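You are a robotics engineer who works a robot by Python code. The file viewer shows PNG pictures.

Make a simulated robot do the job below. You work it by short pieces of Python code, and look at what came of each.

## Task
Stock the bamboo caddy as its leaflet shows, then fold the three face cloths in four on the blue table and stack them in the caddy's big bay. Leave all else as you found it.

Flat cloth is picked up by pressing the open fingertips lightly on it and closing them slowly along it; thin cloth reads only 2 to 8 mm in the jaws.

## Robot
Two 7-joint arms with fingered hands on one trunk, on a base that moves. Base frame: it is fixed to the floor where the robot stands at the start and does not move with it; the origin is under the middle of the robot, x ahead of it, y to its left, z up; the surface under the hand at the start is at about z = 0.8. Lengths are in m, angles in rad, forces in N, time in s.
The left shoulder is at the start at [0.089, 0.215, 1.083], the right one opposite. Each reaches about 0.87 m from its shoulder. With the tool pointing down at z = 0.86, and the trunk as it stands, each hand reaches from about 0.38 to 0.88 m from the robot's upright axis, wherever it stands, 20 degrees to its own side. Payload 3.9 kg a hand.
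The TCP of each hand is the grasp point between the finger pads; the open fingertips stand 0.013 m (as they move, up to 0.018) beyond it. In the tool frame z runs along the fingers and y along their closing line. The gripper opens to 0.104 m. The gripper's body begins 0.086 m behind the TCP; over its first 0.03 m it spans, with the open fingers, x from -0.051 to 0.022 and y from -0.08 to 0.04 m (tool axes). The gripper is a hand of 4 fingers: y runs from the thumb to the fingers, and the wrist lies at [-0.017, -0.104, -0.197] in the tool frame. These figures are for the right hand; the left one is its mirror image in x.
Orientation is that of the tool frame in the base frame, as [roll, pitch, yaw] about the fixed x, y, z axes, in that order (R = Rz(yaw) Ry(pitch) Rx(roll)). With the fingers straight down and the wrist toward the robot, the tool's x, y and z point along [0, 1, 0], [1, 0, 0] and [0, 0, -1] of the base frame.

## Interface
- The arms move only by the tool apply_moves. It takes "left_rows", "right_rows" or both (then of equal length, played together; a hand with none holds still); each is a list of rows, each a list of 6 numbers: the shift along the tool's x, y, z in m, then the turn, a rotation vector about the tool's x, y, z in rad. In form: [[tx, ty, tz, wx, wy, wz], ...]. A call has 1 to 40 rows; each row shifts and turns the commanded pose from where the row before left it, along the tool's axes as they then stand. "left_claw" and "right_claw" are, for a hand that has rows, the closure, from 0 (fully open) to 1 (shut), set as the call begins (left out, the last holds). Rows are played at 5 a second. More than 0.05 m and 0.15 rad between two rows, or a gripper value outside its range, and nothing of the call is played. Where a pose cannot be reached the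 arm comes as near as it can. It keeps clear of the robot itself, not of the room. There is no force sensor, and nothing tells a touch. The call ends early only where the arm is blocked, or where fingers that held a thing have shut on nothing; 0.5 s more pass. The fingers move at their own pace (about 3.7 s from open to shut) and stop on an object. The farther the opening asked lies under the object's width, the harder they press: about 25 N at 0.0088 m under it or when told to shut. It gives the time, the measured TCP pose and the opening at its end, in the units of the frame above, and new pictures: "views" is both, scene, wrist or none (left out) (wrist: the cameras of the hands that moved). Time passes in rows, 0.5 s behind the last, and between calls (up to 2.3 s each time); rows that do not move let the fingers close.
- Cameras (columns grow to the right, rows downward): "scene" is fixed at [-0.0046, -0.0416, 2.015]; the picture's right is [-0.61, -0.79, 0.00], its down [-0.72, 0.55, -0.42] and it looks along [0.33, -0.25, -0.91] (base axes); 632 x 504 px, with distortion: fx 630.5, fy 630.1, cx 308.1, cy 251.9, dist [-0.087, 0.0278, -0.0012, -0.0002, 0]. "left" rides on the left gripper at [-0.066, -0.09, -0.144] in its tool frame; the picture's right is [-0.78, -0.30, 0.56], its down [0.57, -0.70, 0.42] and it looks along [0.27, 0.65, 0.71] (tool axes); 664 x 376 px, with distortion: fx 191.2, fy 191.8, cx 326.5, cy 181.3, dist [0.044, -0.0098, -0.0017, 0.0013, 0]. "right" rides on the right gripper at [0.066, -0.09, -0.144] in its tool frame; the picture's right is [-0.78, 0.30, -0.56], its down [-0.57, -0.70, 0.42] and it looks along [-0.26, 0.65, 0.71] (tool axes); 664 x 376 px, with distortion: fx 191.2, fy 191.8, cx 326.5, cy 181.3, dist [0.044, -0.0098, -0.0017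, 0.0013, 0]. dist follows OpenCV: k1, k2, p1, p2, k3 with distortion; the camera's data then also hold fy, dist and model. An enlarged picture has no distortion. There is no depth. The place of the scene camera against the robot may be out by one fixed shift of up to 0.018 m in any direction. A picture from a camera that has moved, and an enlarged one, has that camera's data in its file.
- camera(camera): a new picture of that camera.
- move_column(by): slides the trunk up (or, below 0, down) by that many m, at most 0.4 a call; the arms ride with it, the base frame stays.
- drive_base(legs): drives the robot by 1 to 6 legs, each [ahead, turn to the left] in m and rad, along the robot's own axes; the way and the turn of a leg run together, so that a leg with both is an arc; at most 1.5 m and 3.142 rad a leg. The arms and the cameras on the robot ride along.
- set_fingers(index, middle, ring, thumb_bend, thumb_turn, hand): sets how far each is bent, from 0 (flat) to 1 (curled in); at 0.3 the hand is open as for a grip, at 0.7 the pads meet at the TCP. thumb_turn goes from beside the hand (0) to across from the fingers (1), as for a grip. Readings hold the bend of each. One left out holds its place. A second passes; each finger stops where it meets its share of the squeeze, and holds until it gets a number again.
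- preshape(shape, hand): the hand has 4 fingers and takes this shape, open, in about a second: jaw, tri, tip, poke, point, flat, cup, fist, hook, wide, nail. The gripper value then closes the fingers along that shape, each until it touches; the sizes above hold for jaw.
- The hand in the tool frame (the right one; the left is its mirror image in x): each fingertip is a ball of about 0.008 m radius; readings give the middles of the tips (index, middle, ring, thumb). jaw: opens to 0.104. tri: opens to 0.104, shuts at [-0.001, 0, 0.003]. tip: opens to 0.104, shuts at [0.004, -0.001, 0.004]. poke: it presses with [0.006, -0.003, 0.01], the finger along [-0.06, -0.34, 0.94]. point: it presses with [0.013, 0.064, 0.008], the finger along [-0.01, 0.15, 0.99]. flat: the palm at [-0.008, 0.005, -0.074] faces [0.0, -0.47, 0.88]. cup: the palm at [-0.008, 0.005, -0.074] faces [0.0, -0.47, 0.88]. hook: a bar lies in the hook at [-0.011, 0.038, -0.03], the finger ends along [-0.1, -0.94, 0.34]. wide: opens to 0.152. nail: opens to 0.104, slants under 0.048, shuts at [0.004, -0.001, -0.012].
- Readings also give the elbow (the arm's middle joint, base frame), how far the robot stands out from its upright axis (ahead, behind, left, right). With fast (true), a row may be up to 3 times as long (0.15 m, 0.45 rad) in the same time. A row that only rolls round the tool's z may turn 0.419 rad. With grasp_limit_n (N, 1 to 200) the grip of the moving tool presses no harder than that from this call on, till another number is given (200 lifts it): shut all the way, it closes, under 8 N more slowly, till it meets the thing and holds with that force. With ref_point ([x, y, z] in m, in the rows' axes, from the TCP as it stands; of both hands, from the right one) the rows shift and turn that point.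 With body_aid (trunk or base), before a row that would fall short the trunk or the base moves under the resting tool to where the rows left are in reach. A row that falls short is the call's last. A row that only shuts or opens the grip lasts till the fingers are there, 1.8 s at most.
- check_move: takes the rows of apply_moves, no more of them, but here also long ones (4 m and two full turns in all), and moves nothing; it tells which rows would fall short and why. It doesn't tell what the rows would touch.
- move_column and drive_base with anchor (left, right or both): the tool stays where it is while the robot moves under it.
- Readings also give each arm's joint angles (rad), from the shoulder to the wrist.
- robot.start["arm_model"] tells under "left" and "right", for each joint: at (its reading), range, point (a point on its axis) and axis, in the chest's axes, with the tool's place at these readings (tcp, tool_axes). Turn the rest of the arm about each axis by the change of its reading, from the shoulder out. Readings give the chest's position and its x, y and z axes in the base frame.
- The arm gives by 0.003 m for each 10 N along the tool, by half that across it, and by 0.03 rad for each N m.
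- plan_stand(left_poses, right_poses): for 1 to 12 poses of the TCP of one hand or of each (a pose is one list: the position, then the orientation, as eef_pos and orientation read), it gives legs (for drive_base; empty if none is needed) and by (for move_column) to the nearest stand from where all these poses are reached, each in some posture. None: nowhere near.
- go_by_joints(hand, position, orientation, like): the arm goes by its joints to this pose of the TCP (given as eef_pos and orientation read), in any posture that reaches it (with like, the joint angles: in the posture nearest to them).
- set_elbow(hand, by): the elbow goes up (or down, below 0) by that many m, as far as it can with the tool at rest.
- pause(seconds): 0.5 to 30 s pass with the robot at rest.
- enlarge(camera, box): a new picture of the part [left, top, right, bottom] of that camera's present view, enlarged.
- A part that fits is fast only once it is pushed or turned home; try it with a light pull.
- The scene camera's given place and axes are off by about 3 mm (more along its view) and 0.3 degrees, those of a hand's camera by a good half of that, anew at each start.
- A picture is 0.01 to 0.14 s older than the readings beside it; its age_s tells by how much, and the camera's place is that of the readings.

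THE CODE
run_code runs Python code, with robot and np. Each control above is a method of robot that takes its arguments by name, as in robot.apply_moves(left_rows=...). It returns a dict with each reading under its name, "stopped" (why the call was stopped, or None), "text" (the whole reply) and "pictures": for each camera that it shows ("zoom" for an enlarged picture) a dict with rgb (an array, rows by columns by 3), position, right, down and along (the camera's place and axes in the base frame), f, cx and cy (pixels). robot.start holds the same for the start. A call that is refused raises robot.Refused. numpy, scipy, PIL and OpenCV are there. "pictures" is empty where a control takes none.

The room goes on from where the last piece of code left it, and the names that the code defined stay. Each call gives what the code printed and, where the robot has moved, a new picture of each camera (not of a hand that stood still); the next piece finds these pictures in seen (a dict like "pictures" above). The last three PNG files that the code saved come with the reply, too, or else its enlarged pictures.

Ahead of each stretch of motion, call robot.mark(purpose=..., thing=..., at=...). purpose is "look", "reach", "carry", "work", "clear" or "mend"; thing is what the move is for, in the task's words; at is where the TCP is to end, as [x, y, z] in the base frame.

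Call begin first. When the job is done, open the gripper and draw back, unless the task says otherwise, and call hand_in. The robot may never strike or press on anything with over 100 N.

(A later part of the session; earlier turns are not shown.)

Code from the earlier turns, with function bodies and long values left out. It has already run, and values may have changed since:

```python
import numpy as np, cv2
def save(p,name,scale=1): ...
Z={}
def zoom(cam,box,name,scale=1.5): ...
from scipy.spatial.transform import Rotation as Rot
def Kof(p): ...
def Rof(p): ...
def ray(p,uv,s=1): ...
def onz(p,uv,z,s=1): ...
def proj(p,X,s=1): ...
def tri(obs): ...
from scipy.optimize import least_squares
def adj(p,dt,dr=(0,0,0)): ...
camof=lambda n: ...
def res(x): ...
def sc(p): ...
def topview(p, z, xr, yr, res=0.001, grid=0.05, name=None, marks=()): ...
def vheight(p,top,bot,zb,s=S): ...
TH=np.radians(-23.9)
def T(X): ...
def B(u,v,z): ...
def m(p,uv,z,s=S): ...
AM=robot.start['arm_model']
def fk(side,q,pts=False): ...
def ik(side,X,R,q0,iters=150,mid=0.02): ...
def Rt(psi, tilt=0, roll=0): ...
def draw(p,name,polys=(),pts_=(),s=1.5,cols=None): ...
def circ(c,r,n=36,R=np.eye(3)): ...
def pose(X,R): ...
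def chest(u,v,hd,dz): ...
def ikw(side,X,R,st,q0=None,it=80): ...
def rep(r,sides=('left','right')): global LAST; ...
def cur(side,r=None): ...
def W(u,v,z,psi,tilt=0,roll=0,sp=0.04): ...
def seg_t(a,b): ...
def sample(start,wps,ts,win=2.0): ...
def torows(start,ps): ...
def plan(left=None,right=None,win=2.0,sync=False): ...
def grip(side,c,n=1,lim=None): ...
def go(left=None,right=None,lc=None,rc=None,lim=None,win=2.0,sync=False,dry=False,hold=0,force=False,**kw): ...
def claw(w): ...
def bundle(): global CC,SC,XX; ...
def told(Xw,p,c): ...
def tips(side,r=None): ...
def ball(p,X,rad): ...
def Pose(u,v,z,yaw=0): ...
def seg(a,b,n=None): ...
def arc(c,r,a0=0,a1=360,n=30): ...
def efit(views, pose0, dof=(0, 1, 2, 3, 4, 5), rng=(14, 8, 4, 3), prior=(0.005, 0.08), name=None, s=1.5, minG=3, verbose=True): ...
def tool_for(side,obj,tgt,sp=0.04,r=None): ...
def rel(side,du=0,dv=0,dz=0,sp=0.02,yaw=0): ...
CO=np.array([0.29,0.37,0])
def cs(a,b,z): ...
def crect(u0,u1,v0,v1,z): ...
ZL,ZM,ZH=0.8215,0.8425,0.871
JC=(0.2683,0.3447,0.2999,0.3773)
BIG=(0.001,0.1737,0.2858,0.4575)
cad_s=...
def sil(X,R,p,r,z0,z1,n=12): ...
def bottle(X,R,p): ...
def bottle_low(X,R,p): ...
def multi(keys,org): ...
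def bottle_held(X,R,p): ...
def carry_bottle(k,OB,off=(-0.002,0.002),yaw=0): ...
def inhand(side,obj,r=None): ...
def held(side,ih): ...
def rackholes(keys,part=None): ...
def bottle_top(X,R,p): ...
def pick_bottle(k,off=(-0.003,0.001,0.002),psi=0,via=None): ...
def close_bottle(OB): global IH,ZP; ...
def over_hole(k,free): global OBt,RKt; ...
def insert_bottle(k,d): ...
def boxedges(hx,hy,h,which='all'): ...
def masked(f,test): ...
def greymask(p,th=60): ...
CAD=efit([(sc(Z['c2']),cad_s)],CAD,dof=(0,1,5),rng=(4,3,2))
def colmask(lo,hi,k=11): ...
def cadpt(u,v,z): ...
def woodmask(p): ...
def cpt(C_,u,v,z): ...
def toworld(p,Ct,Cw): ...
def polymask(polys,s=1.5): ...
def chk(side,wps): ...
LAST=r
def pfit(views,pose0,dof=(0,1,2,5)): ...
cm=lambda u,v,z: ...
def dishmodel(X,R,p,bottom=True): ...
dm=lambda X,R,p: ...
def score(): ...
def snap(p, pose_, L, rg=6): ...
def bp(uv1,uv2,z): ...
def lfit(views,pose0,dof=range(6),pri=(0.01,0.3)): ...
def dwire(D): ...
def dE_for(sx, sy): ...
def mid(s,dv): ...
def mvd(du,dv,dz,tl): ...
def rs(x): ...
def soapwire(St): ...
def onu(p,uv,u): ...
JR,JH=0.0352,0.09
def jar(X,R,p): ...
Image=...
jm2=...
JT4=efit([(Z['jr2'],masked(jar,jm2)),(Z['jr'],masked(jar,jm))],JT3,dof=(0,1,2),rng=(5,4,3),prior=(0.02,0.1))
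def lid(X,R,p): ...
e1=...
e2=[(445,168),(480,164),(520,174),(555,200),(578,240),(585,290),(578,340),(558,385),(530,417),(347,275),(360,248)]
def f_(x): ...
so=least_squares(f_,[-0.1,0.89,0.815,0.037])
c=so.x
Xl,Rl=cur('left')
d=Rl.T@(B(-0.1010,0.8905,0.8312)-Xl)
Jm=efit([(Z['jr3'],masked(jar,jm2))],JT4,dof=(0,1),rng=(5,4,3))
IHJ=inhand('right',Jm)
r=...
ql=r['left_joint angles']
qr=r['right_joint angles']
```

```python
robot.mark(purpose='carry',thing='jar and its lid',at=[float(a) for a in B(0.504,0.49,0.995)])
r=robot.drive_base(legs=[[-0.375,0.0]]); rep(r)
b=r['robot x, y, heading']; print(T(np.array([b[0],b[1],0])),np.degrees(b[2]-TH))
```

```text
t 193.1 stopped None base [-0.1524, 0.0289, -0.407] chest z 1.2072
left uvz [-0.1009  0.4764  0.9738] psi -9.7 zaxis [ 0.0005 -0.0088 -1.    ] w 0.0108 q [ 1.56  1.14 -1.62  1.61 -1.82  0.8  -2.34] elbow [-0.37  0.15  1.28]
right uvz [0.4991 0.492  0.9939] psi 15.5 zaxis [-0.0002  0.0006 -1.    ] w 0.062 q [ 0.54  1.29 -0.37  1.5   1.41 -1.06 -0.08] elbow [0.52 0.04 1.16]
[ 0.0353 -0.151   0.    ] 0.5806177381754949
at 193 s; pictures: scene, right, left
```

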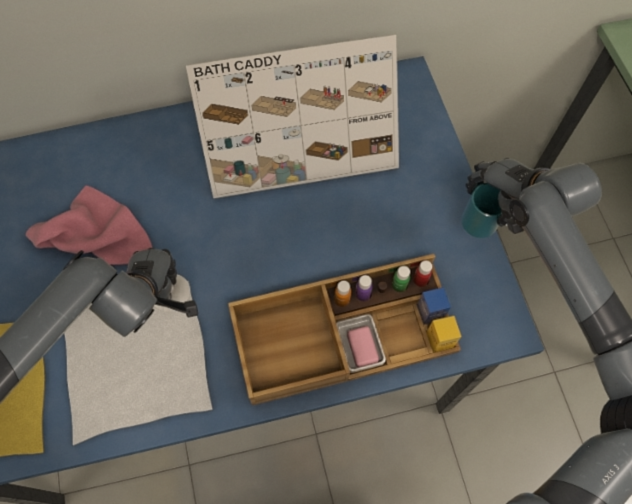

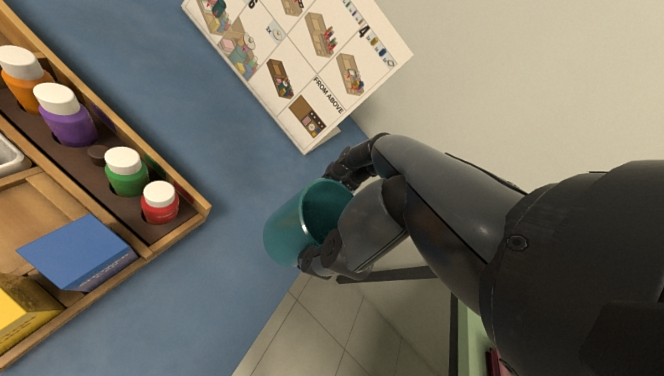

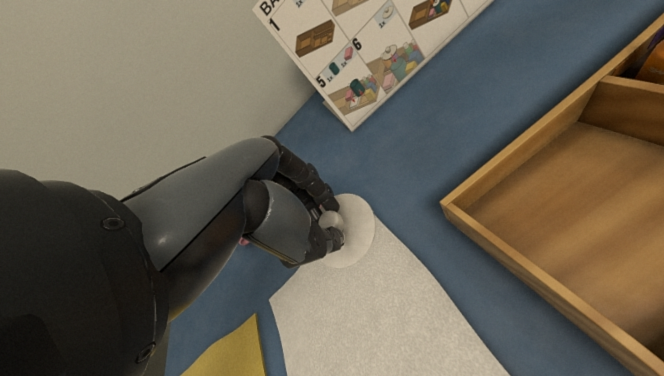

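```python
robot.mark(purpose='carry',thing='jar',at=[float(a) for a in B(0.305,0.342,0.968)])
r=go(right=[W(0.42,0.40,1.002,8),W(0.318,0.343,0.995,1),W(0.305,0.342,0.968,0,sp=0.025)])
zoom('right',[150,130,400,370],'jc1')
zoom('scene',[330,250,490,400],'js1')
```

```text
10 rows t 195.4 stopped None base [-0.1524, 0.0289, -0.407] chest z 1.2074
right uvz [0.3038 0.3407 0.9686] psi 0.3 zaxis [-0.002   0.0036 -1.    ] w 0.0616 q [ 0.08  1.48 -0.34  2.42  0.75 -1.11  1.08] elbow [ 0.54 -0.04  1.17]
at 195 s; pictures: scene, right, jc1.png, js1.png
```

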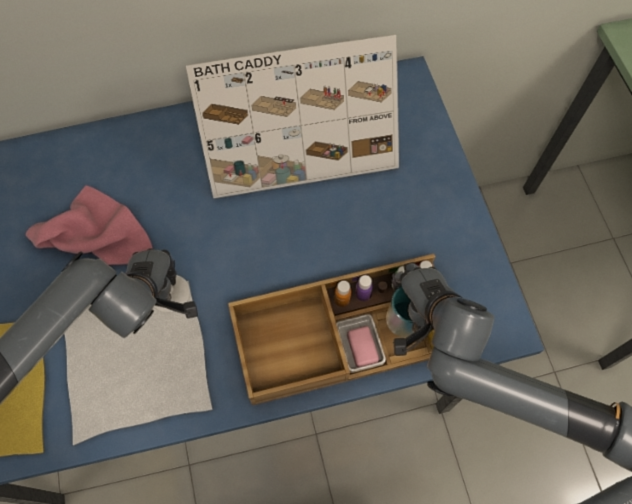

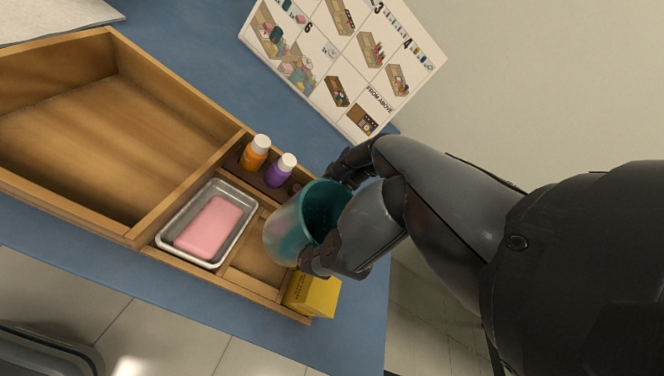

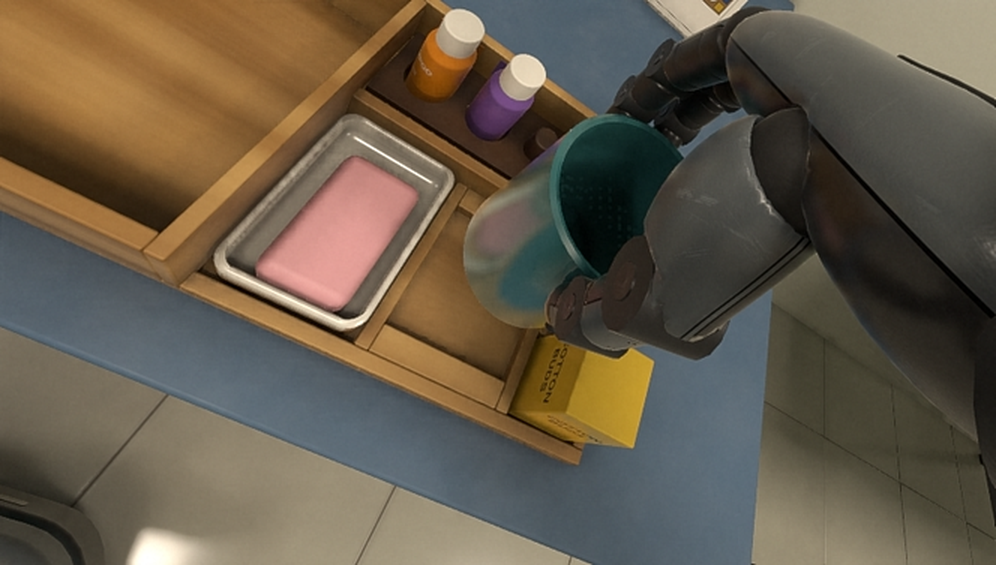

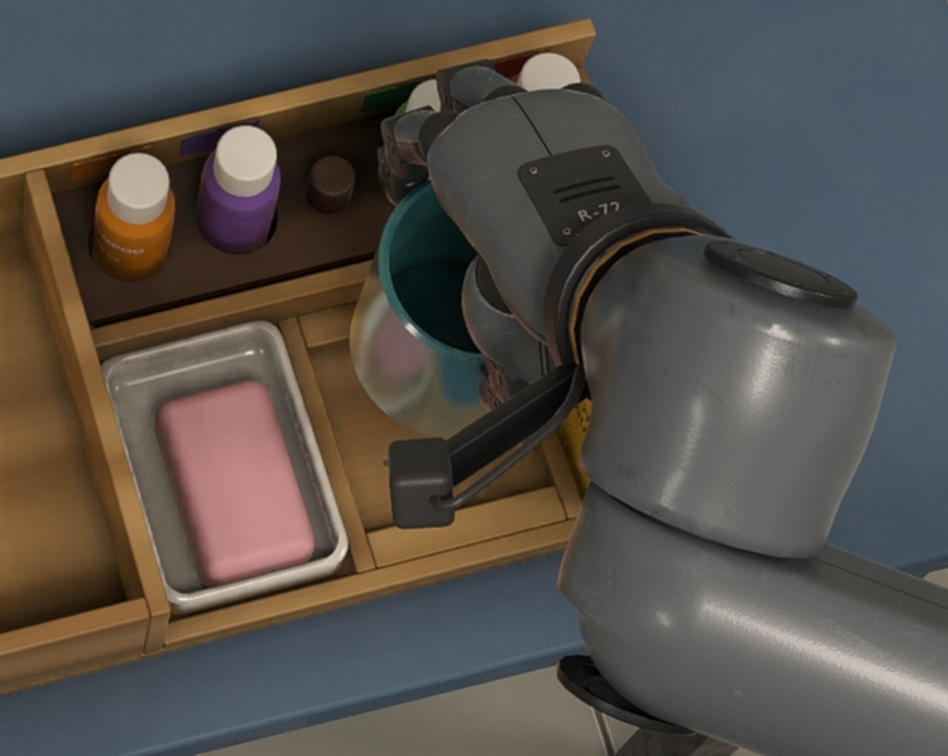

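```python
print(JC,BIG,CAD,CO,ZL,ZM,ZH)
p=Z['jc1']
J=held('right',IHJ)
wires=[J[0]+arc((0,0,0),JR)@J[1].T,J[0]+arc((0,0,JH),JR)@J[1].T]
draw(p,'a.png',[CAD[0]+L@CAD[1].T for L in cad_s]+wires,cols=[(0,255,0)])
```

```text
(0.2683, 0.3447, 0.2999, 0.3773) (0.001, 0.1737, 0.2858, 0.4575) (array([ 0.2248, -0.4173,  0.    ]), array([[-0.3934,  0.9193,  0.    ],
       [-0.9193, -0.3934,  0.    ],
       [ 0.    ,  0.    ,  1.    ]])) [0.29 0.37 0.  ] 0.8215 0.8425 0.871
at 195 s; pictures: a.png
```

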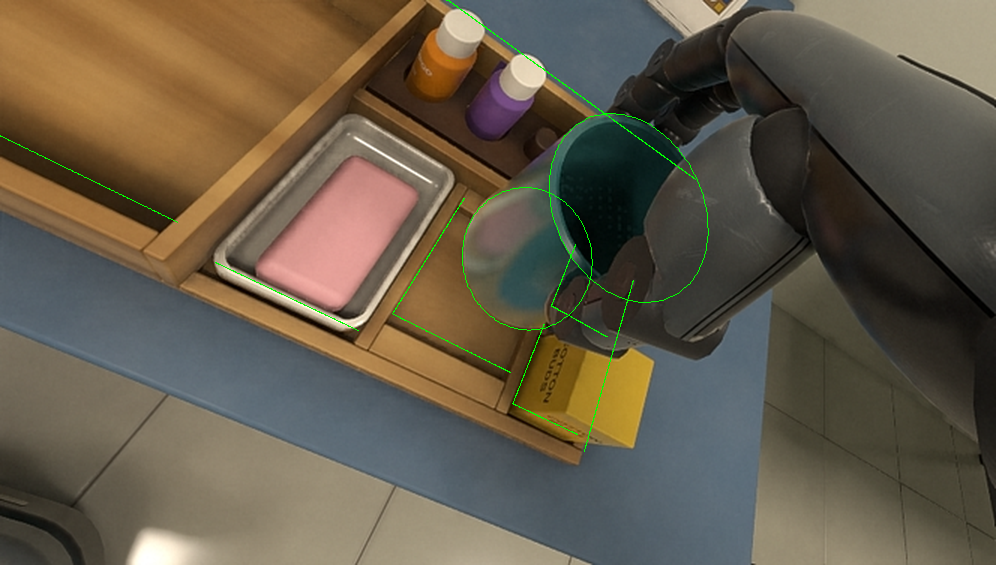

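```python
ps=sc(Z['js1'])
draw(ps,'b.png',[CAD[0]+L@CAD[1].T for L in cad_s]+wires,cols=[(0,255,0)])
zoom('right',[195,195,325,325],'jc2')
zoom('right',[0,0,300,280],'jc3')
C1=pfit([(p,[((385,324),cm(JC[0],JC[2],ZL)),((503,381),cm(JC[1],JC[2],ZL)),((459,205),cm(JC[0],JC[3],ZL)),((160,233),cm(BIG[1],BIG[2],ZH))])],CAD)
draw(Z['jc2'],'c.png',[C1[0]+L@C1[1].T for L in cad_s]+wires,cols=[(0,255,0)])
draw(Z['jc3'],'d.png',[C1[0]+L@C1[1].T for L in cad_s+crect(*BIG,ZH)],cols=[(0,255,0)])
im=Image.open('b.png'); im.save('b.png')
print(T(CAD[0]), 'cell',T(cpt(C1,(JC[0]+JC[1])/2,(JC[2]+JC[3])/2,ZL)),T(cpt(CAD,(JC[0]+JC[1])/2,(JC[2]+JC[3])/2,ZL)))
```

```text
pfit [ 0.2892  0.3689 -0.0001] [0.   0.   0.66] res [-1.3 -1.   1.5  1.2 -1.1 -0.5  0.6  0.2]
[0.2905 0.3746 0.    ] cell [0.306  0.3377 0.8214] [0.3074 0.3434 0.8215]
at 195 s; pictures: c.png, d.png, b.png
```

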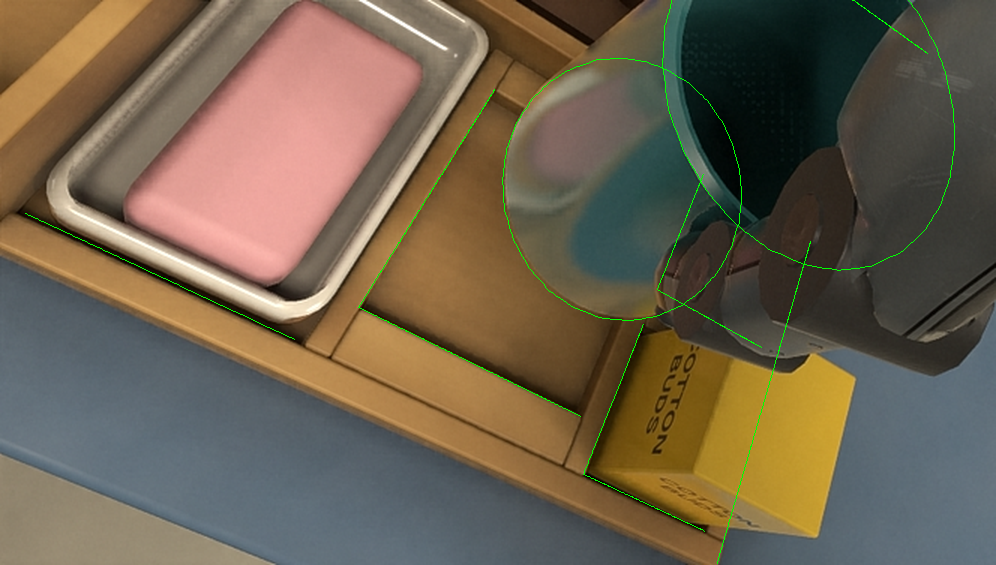

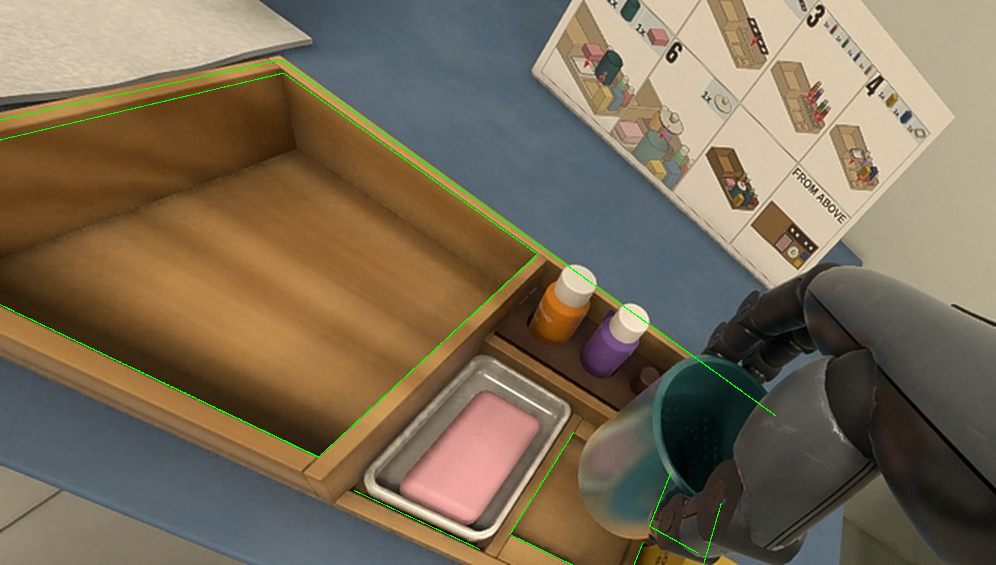

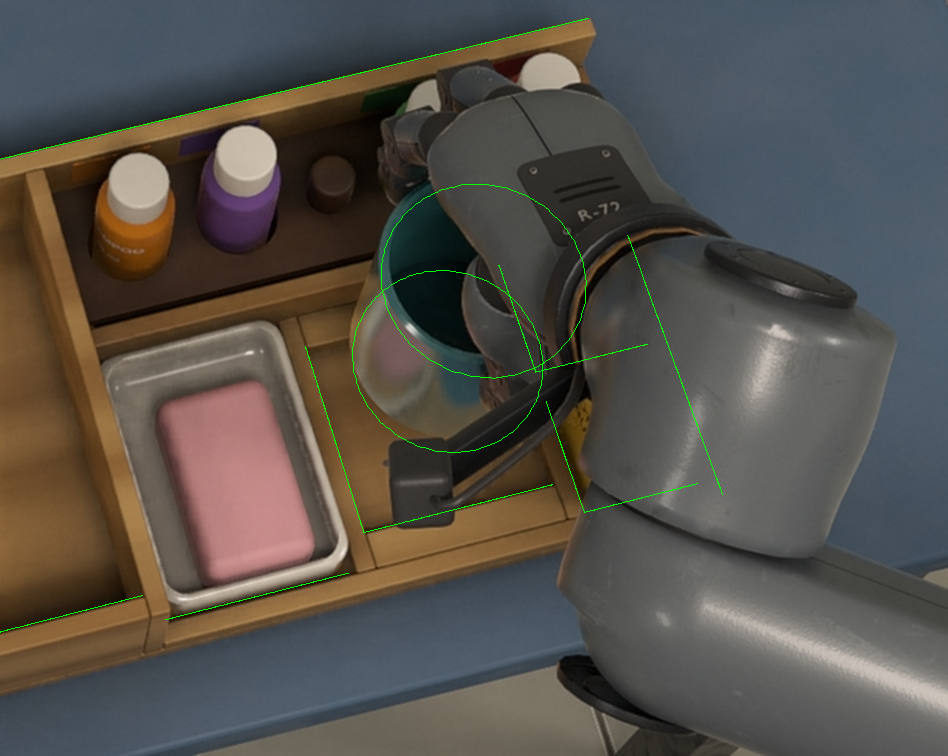

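```python
cc=T(cpt(C1,(JC[0]+JC[1])/2,(JC[2]+JC[3])/2,ZL))
Rr=Rt(0); off=T(Rr@IHJ[0]); tu,tv=cc[0]-off[0],cc[1]-off[1]; print(tu,tv,off)
robot.mark(purpose='carry',thing='jar',at=[float(a) for a in B(tu,tv,0.8868)])
r=go(right=[W(tu,tv,0.94,0,sp=0.022),W(tu,tv,0.905,0,sp=0.018),W(tu,tv,0.8868,0,sp=0.008)])
zoom('right',[195,165,365,335],'jc4')
zoom('scene',[330,250,490,400],'js2')
```

```text
0.30492089989343407 0.33637387273249025 [ 0.0011  0.0014 -0.074 ]
8 rows t 197.3 stopped None base [-0.1524, 0.0289, -0.407] chest z 1.2076
right uvz [0.3056 0.3369 0.8878] psi -0.2 zaxis [ 0.005   0.0016 -1.    ] w 0.0616 q [ 0.04  1.33 -0.54  2.32  0.48 -1.03  1.1 ] elbow [ 0.53 -0.04  1.13]
at 197 s; pictures: scene, right, jc4.png, js2.png
```

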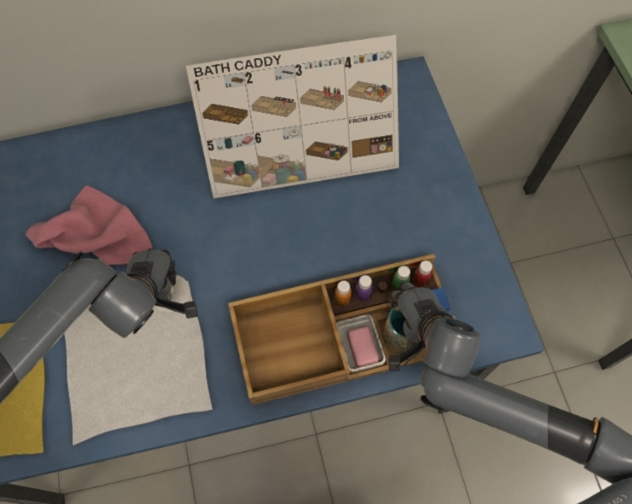

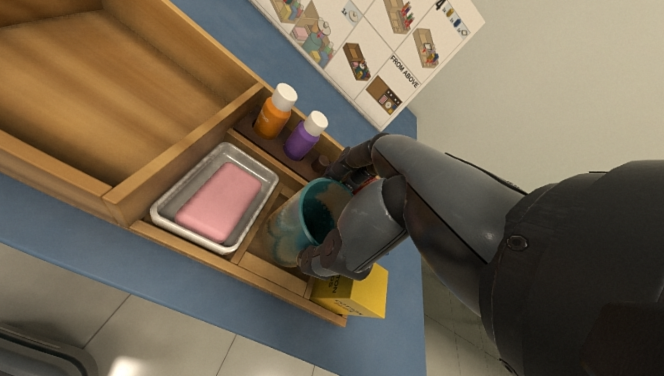

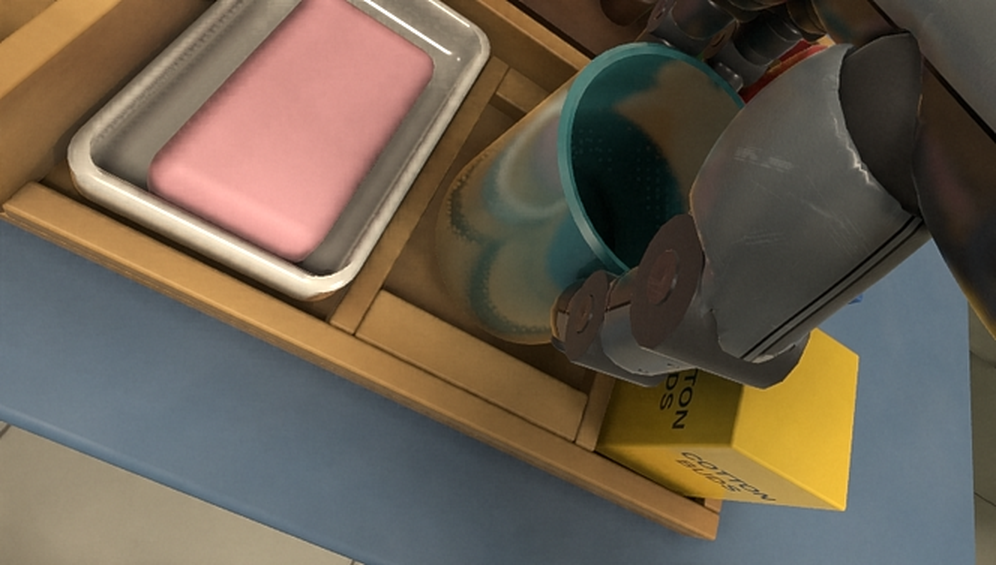

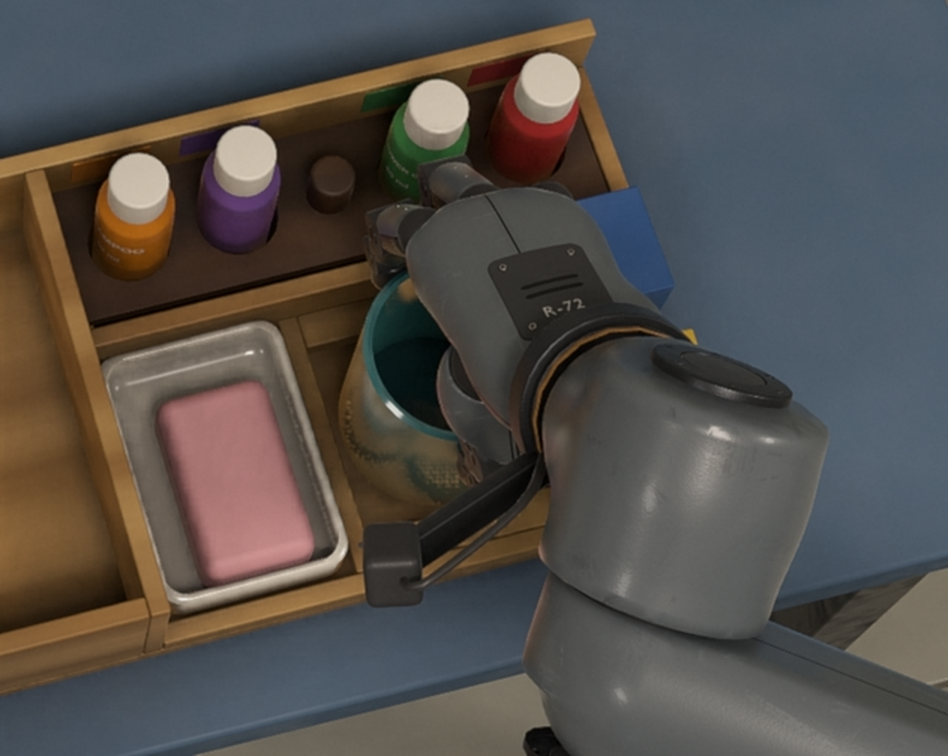

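```python
zoom('left',[290,180,400,280],'lh1')
r=robot.enlarge(camera='right',box=[150,130,400,370]); Z['jc5']=r['pictures']['zoom']
zoom('scene',[120,230,220,330],'ls1')
```

```text
at 197 s; pictures: lh1.png, ls1.png
```

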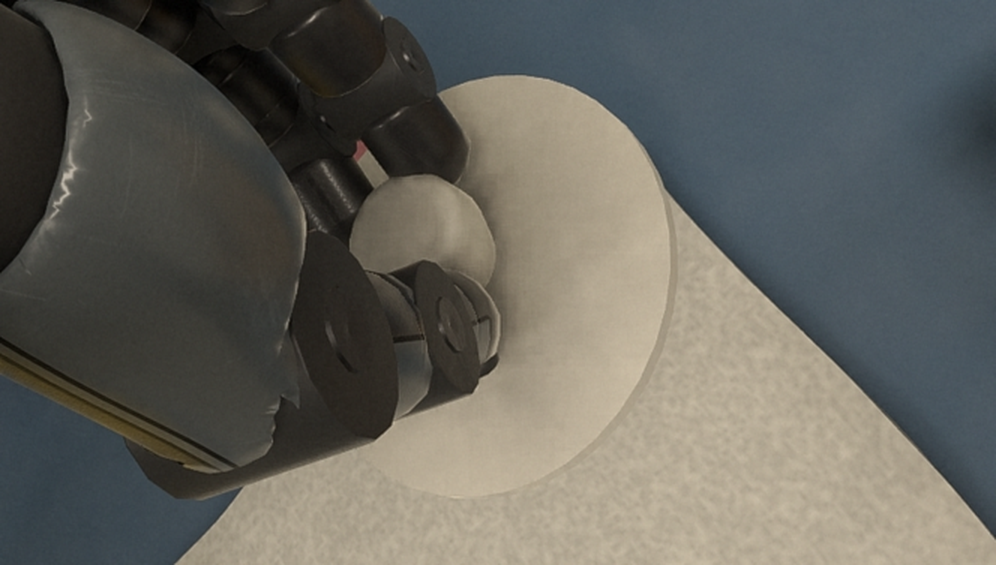

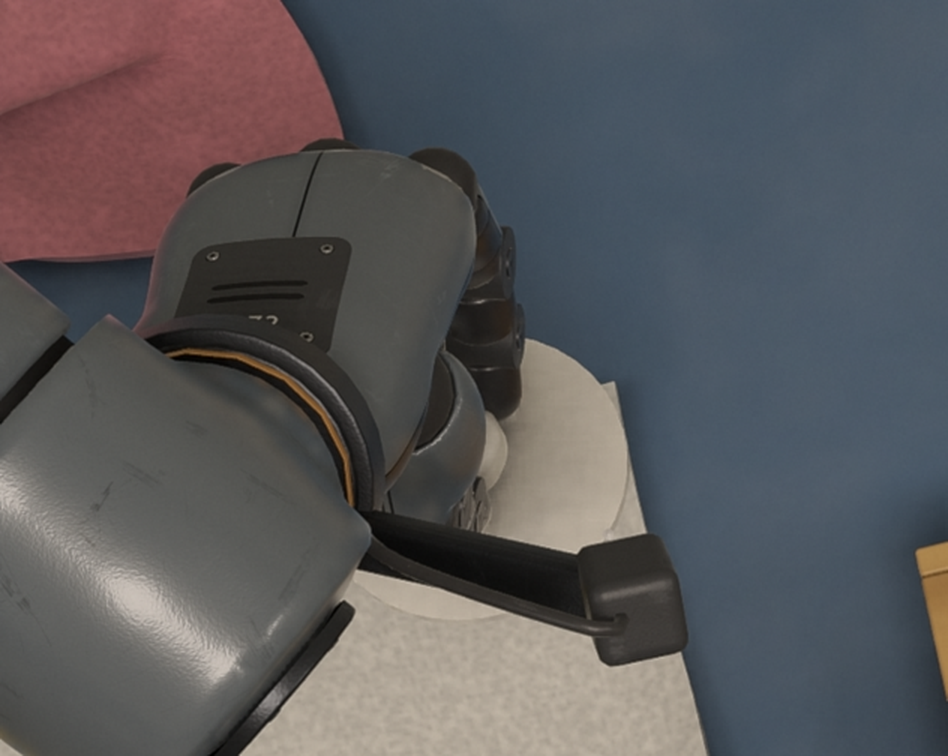

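```python
p=Z['lh1']
E=[(440,91),(475,79),(510,74),(545,80),(585,96),(620,120),(650,165),(666,215),(670,265),(660,320),(638,380),(605,428),(560,468),(520,487),(470,498),(420,490),(380,470),(358,450)]
Xl,Rl=cur('left')
def circfit(p,E,R0,c0,knob=None,kh=0.020):
    def mk(x):
        n=Rot.from_rotvec([x[3],x[4],0]).apply([0,0,1.]); return x[:3],n
    def f(x):
        c,n=mk(x); out=[]
        for e in E:
            o,d=ray(p,e,1.5); t=((c-o)@n)/(d@n); out.append(np.linalg.norm(o+t*d-c)-R0)
        if knob is not None:
            o,d=ray(p,knob,1.5); k=c+kh*n-o; out+=list(k-(k@d)*d)
        return np.array(out)
    so=least_squares(f,np.r_[c0,0,0],x_scale=[.001]*3+[.01]*2); c,n=mk(so.x); return c,n,so.fun
for R0 in(0.036,0.0368,0.0375):
    c,n,e=circfit(p,E,R0,Xl-[0,0,0.018]); print(R0,'tool',np.round(Rl.T@(c-Xl),4),'n',T(n),np.round(np.abs(e).max(),4))
    for kh in (0.018,0.021):
        c,n,e=circfit(p,E,R0,Xl-[0,0,0.018],(404,231),kh); print('   knob',kh,np.round(Rl.T@(c-Xl),4),'n',T(n),np.round(np.abs(e).max(),4))
print(LAST['left_fingertips'])
```

```text
0.036 tool [-0.0021 -0.0045  0.0159] n [-0.0187  0.0247  0.9995] 0.0003
   knob 0.018 [-0.0025 -0.0048  0.0148] n [-0.0135  0.0444  0.9989] 0.001
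   knob 0.021 [-0.0021 -0.0043  0.0159] n [-0.0018  0.0222  0.9998] 0.0004
0.0368 tool [-0.0007 -0.0025  0.0195] n [-0.0187  0.0247  0.9995] 0.0003
   knob 0.018 [-0.0011 -0.003   0.0182] n [-0.0142  0.0465  0.9988] 0.0012
   knob 0.021 [-0.0007 -0.0025  0.0193] n [-0.0043  0.0262  0.9996] 0.0004
0.0375 tool [ 0.0006 -0.0009  0.0226] n [-0.0187  0.0247  0.9995] 0.0003
   knob 0.018 [ 0.0001 -0.0014  0.0212] n [-0.0146  0.0482  0.9987] 0.0013
   knob 0.021 [ 0.0005 -0.0009  0.0223] n [-0.0063  0.0295  0.9995] 0.0005
[[-0.008, 0.013, 0.0036], [0.0109, 0.0111, 0.0045], [0.0309, -0.0046, -0.0652], [-0.0001, -0.0158, 0.0029]]
at 197 s; pictures: none, as the robot has not moved
```

```python
LIDIH=np.array([0.0,-0.0014,0.0215])
robot.mark(purpose='clear',thing='jar',at=[float(a) for a in B(0.46,0.32,1.0)])
r=grip('right',claw(0.083),n=1)
r=go(right=[rel('right',dz=0.05,sp=0.025),W(0.33,0.335,0.985,0),W(0.46,0.32,1.0,0)])
zoom('scene',[330,250,490,400],'js3')
print(chk('left',[W(0.05,0.40,0.985,-15),W(0.27,0.335,0.975,-25),W(0.308,0.336,0.955,-25),W(0.308,0.336,0.925,-25)]))
```

```text
t 198.7 stopped None base [-0.1524, 0.0289, -0.407] chest z 1.2076
right uvz [0.3057 0.3367 0.8876] psi -0.2 zaxis [ 0.005   0.0016 -1.    ] w 0.0824 q [ 0.04  1.33 -0.54  2.32  0.48 -1.03  1.1 ] elbow [ 0.53 -0.04  1.13]
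 tips [[0.0106, 0.0497, 0.0044], [-0.0108, 0.0507, 0.0036], [-0.0302, -0.0065, -0.0544], [0.0007, -0.0511, 0.0023]] [0.38, 0.38, 0.96, 0.38, 0.99]
9 rows t 201.0 stopped None base [-0.1524, 0.0289, -0.407] chest z 1.2073
right uvz [0.461  0.3193 0.9986] psi -0.2 zaxis [-0.004  -0.0036 -1.    ] w 0.0822 q [-0.58  1.4   0.48  2.25  1.13 -1.    0.53] elbow [ 0.54 -0.13  1.18]
every row is in reach
left fingertips at the last pose, as now bent (base frame): [[0.186, -0.432, 0.921], [0.198, -0.417, 0.921], [0.202, -0.394, 0.99], [0.172, -0.404, 0.922]]
every row is in reach
left fingertips at the last pose, as now bent (base frame): [[0.186, -0.432, 0.921], [0.198, -0.417, 0.921], [0.202, -0.394, 0.99], [0.172, -0.404, 0.922]]
at 201 s; pictures: scene, right, js3.png
```

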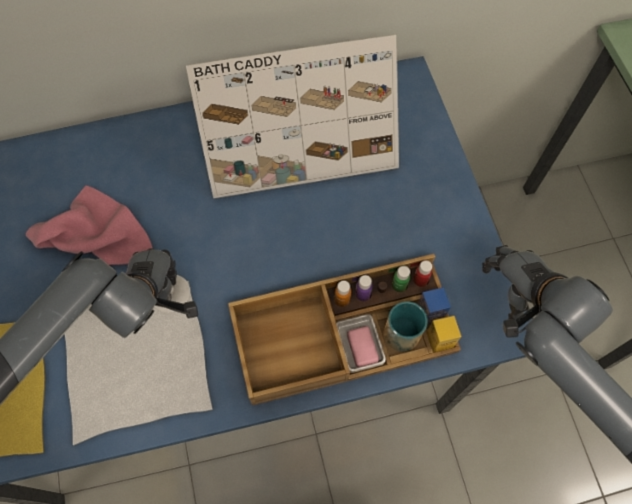

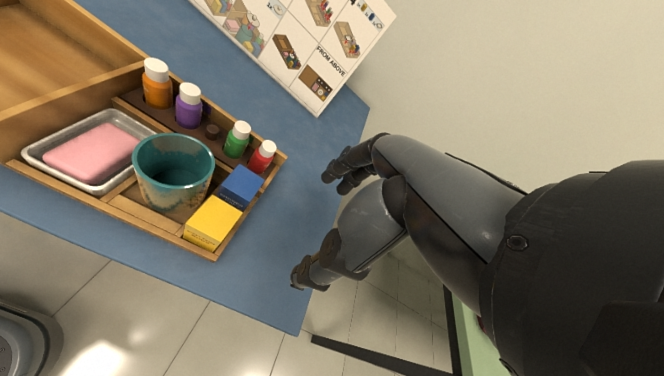

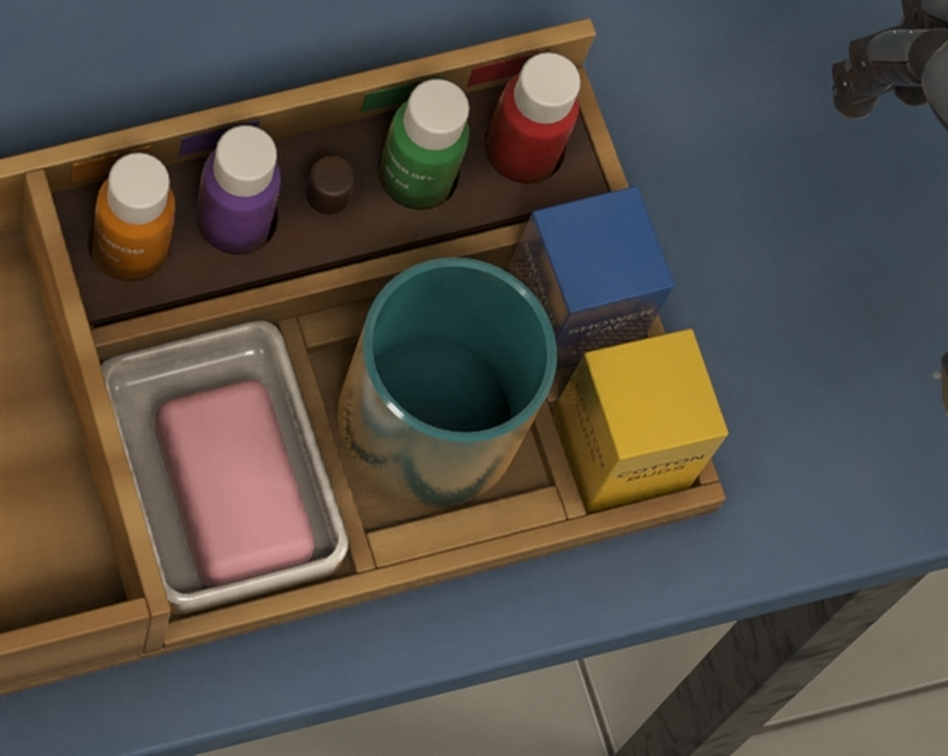

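```python
JW=efit([(sc(Z['js3']),lambda X,R,p:[arc((0,0,JH-0.0005),JR,0,360,60),arc((0,0,JH),JR-0.003,0,360,60)])],Pose(0.3074,0.3434,0.813),dof=(0,1),rng=(6,3,2),name='a.png')
robot.mark(purpose='carry',thing='lid',at=[float(a) for a in B(0.309,0.335,0.955)])
r=go(left=[W(0.10,0.385,0.985,-17,sp=0.045),W(0.28,0.335,0.972,-25,sp=0.045),W(0.309,0.335,0.955,-25,sp=0.025)])
zoom('left',[290,170,440,340],'lh2')
zoom('right',[110,90,260,240],'lr2')
zoom('scene',[360,270,460,370],'ls2')
```

```text
fit [0.3084 0.3436 0.813 ] rot(u,v,z) deg [0. 0. 0.] n 120 inl 0.97 med 0.48
13 rows t 203.1 stopped stopped in row 8 (left hand): the held thing left the tool; the commanded pose is now the measured one base [-0.1524, 0.0289, -0.407] chest z 1.2071
left uvz [0.1402 0.3734 0.9817] psi -18.7 zaxis [-0.0018  0.001  -1.    ] w 0.0 q [ 1.71  0.61 -1.54  1.64 -1.98  1.04 -1.91] elbow [-0.23  0.22  1.29]
Traceback (most recent call last):
  File "code110", line 3, in <module>
    r=go(left=[W(0.10,0.385,0.985,-17,sp=0.045),W(0.28,0.335,0.972,-25,sp=0.045),W(0.309,0.335,0.955,-25,sp=0.025)])
  File "code17", line 19, in go
    if r['stopped']: raise RuntimeError(r['stopped'])
                     ^^^^^^^^^^^^^^^^^^^^^^^^^^^^^^^^
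RuntimeError: stopped in row 8 (left hand): the held thing left the tool; the commanded pose is now the measured one
at 203 s; pictures: scene, left, a.png
```

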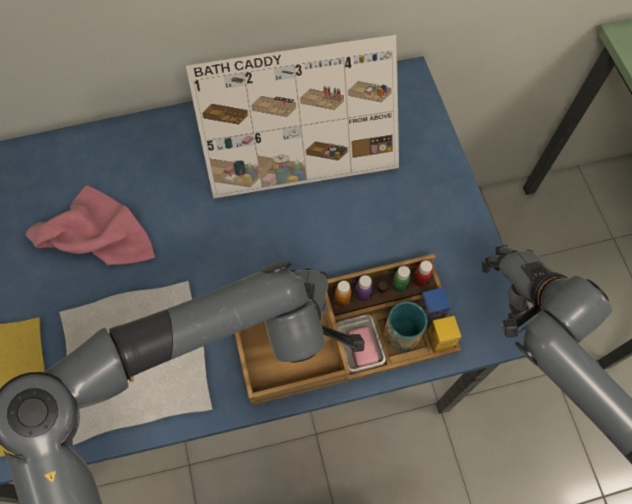

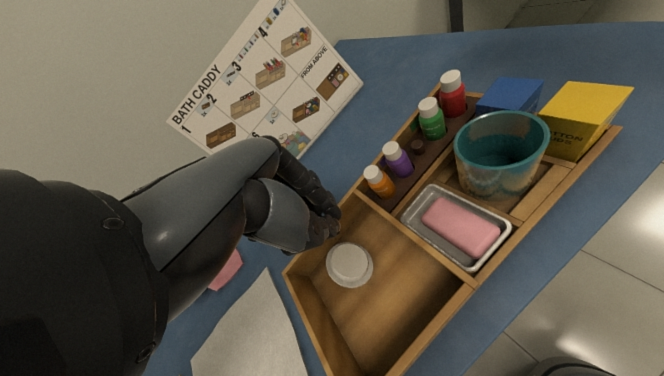

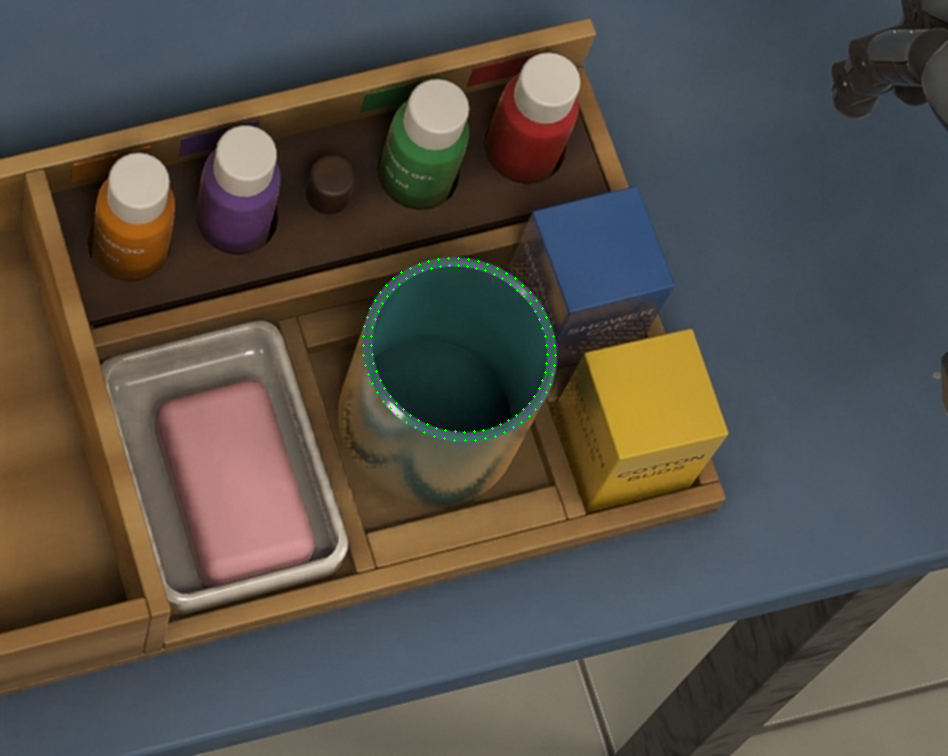

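```python
print(LAST['left_fingertips'],LAST['left_bend'])
zoom('left',[305,225,395,305],'lf1')
zoom('scene',[220,260,360,400],'lf2')
r=robot.camera(camera='right'); save(r['pictures']['right'],'lf3.png',1.5); Z['lf3']=r['pictures']['right']
```

```text
[[-0.0073, 0.0052, 0.0037], [0.0113, 0.0022, 0.003], [0.0302, -0.0072, -0.0576], [-0.001, -0.0047, 0.0012]] [0.7, 0.72, 0.97, 0.7, 1.0]
at 203 s; pictures: lf1.png, lf2.png, lf3.png
```

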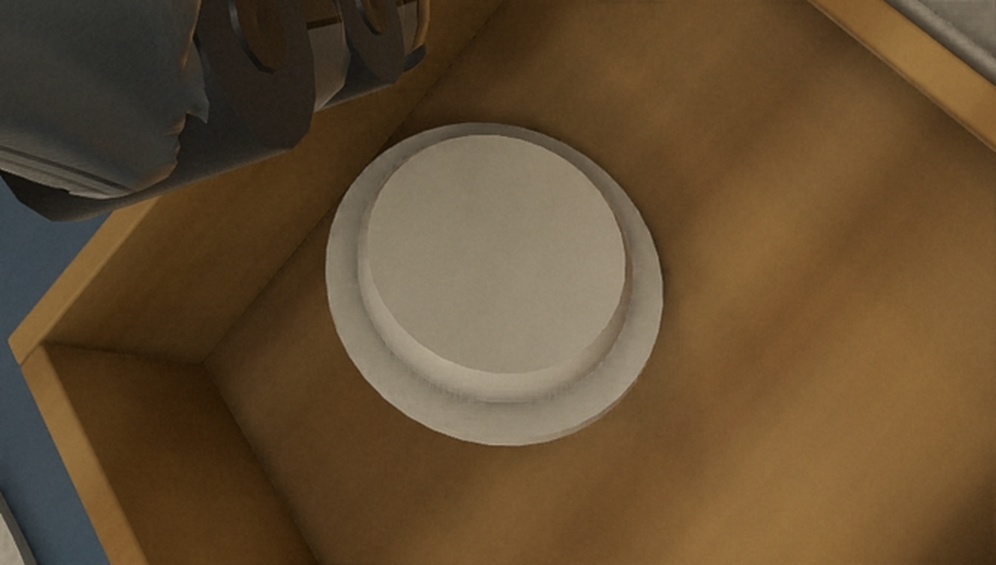

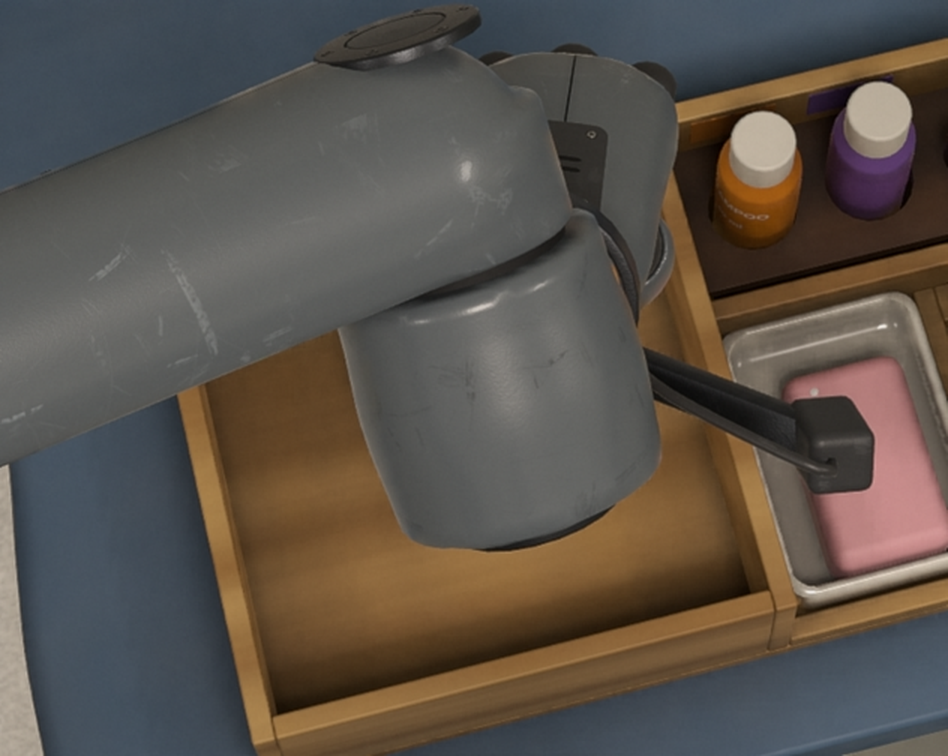

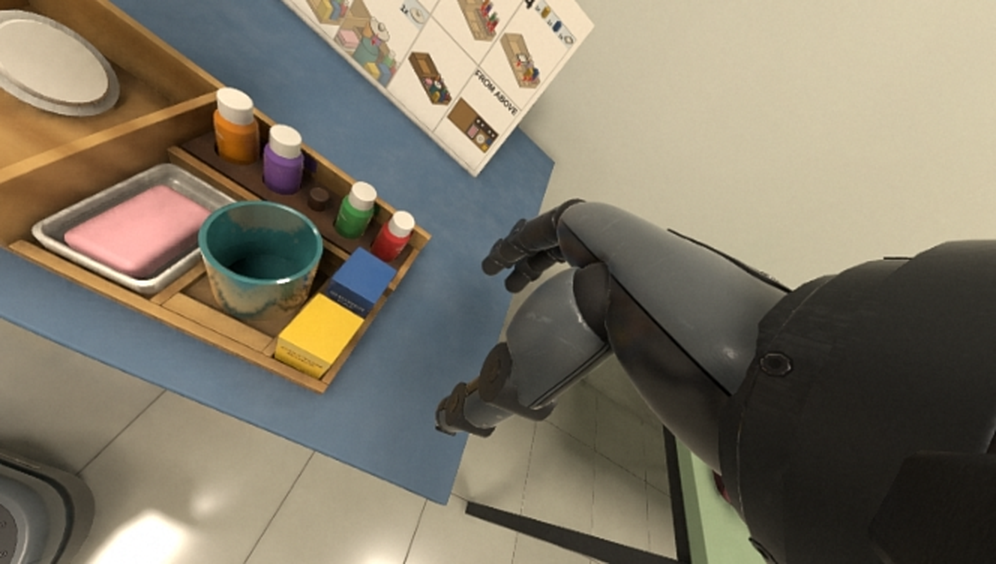

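```python
zoom('right',[0,0,110,90],'lf4')
E1=[(480,123),(430,128),(385,150),(345,195),(327,255),(335,315),(370,380),(430,430),(500,445),(560,437),(612,405),(650,350),(663,290),(650,235),(615,180),(565,143),(520,126)]
P1=[(480,135),(430,145),(390,180),(371,225),(375,275),(405,325),(455,363),(510,373),(560,363),(605,325),(625,270),(615,215),(575,168),(530,143)]
p=Z['lf1']
def circ3(views,R0,c0,n0):
    def mk(x): return x[:3],Rot.from_rotvec([x[3],x[4],0]).apply([0,0,1.])
    def f(x):
        c,n=mk(x); out=[]
        for p,E in views:
            for e in E:
                o,d=ray(p,e,1.5); t=((c-o)@n)/(d@n); out.append(np.linalg.norm(o+t*d-c)-(R0 if R0 else x[5]))
        return np.array(out)
    x0=np.r_[c0,n0] if R0 else np.r_[c0,n0,0.035]
    so=least_squares(f,x0,x_scale=[.001]*3+[.01]*2+([] if R0 else [.001])); c,n=mk(so.x); return c,n,so
for n0 in([0,0],[0.6,0],[-0.6,0],[0,0.6],[0,-0.6]):
    c,n,so=circ3([(p,E1)],0.0372,B(0.08,0.41,0.83),n0); print(T(c),T(n),np.round(np.degrees(np.arccos(n[2])),1),np.round(np.abs(so.fun).max(),4))
```

```text
[0.0826 0.3981 0.8303] [-0.1213 -0.6241  0.7719] 39.5 0.0006
[0.0855 0.3998 0.8309] [ 0.6079 -0.0756  0.7904] 37.8 0.0006
[0.0826 0.3981 0.8303] [-0.1213 -0.6241  0.7719] 39.5 0.0006
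[0.0855 0.3998 0.8309] [ 0.6079 -0.0756  0.7904] 37.8 0.0006
[0.0826 0.3981 0.8303] [-0.1213 -0.6241  0.7719] 39.5 0.0006
at 203 s; pictures: lf4.png
```

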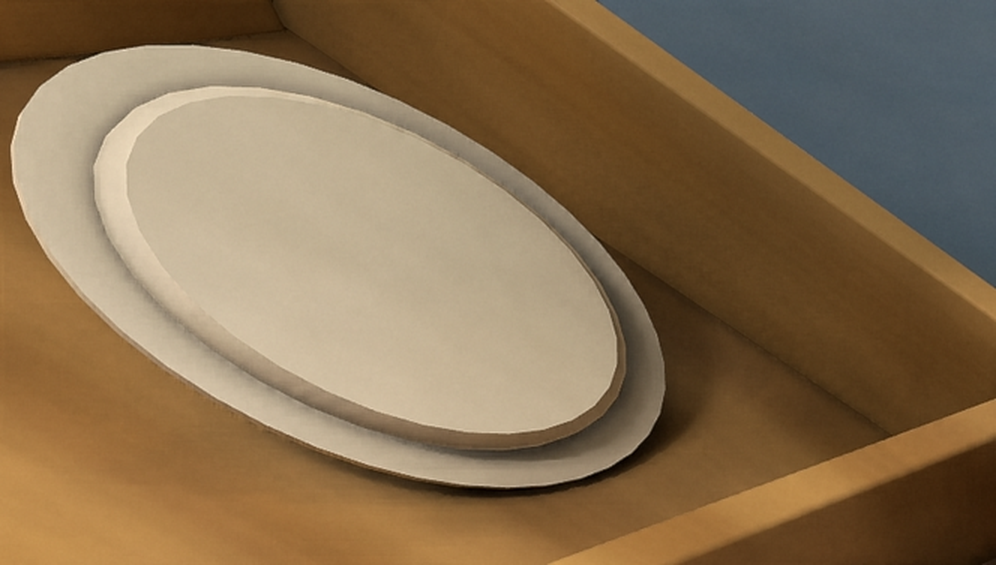

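```python
E2=[(160,44),(90,57),(35,95),(11,150),(22,205),(75,285),(165,365),(280,432),(400,472),(500,486),(590,470),(645,432),(666,385),(650,310),(600,240),(500,160),(380,92),(260,54)]
P2=[(215,97),(160,112),(128,160),(135,215),(200,305),(300,372),(420,420),(510,433),(580,415),(617,365),(600,300),(540,215),(440,145),(320,104)]
# bring both cameras into the world frame by way of the caddy
pl_=robot.camera(camera='left')['pictures']['left']; pr_=Z['lf3']
zoom('left',[270,90,640,376],'lf5')
zoom('right',[0,0,300,270],'lf6')
```

```text
at 203 s; pictures: lf5.png, lf6.png
```

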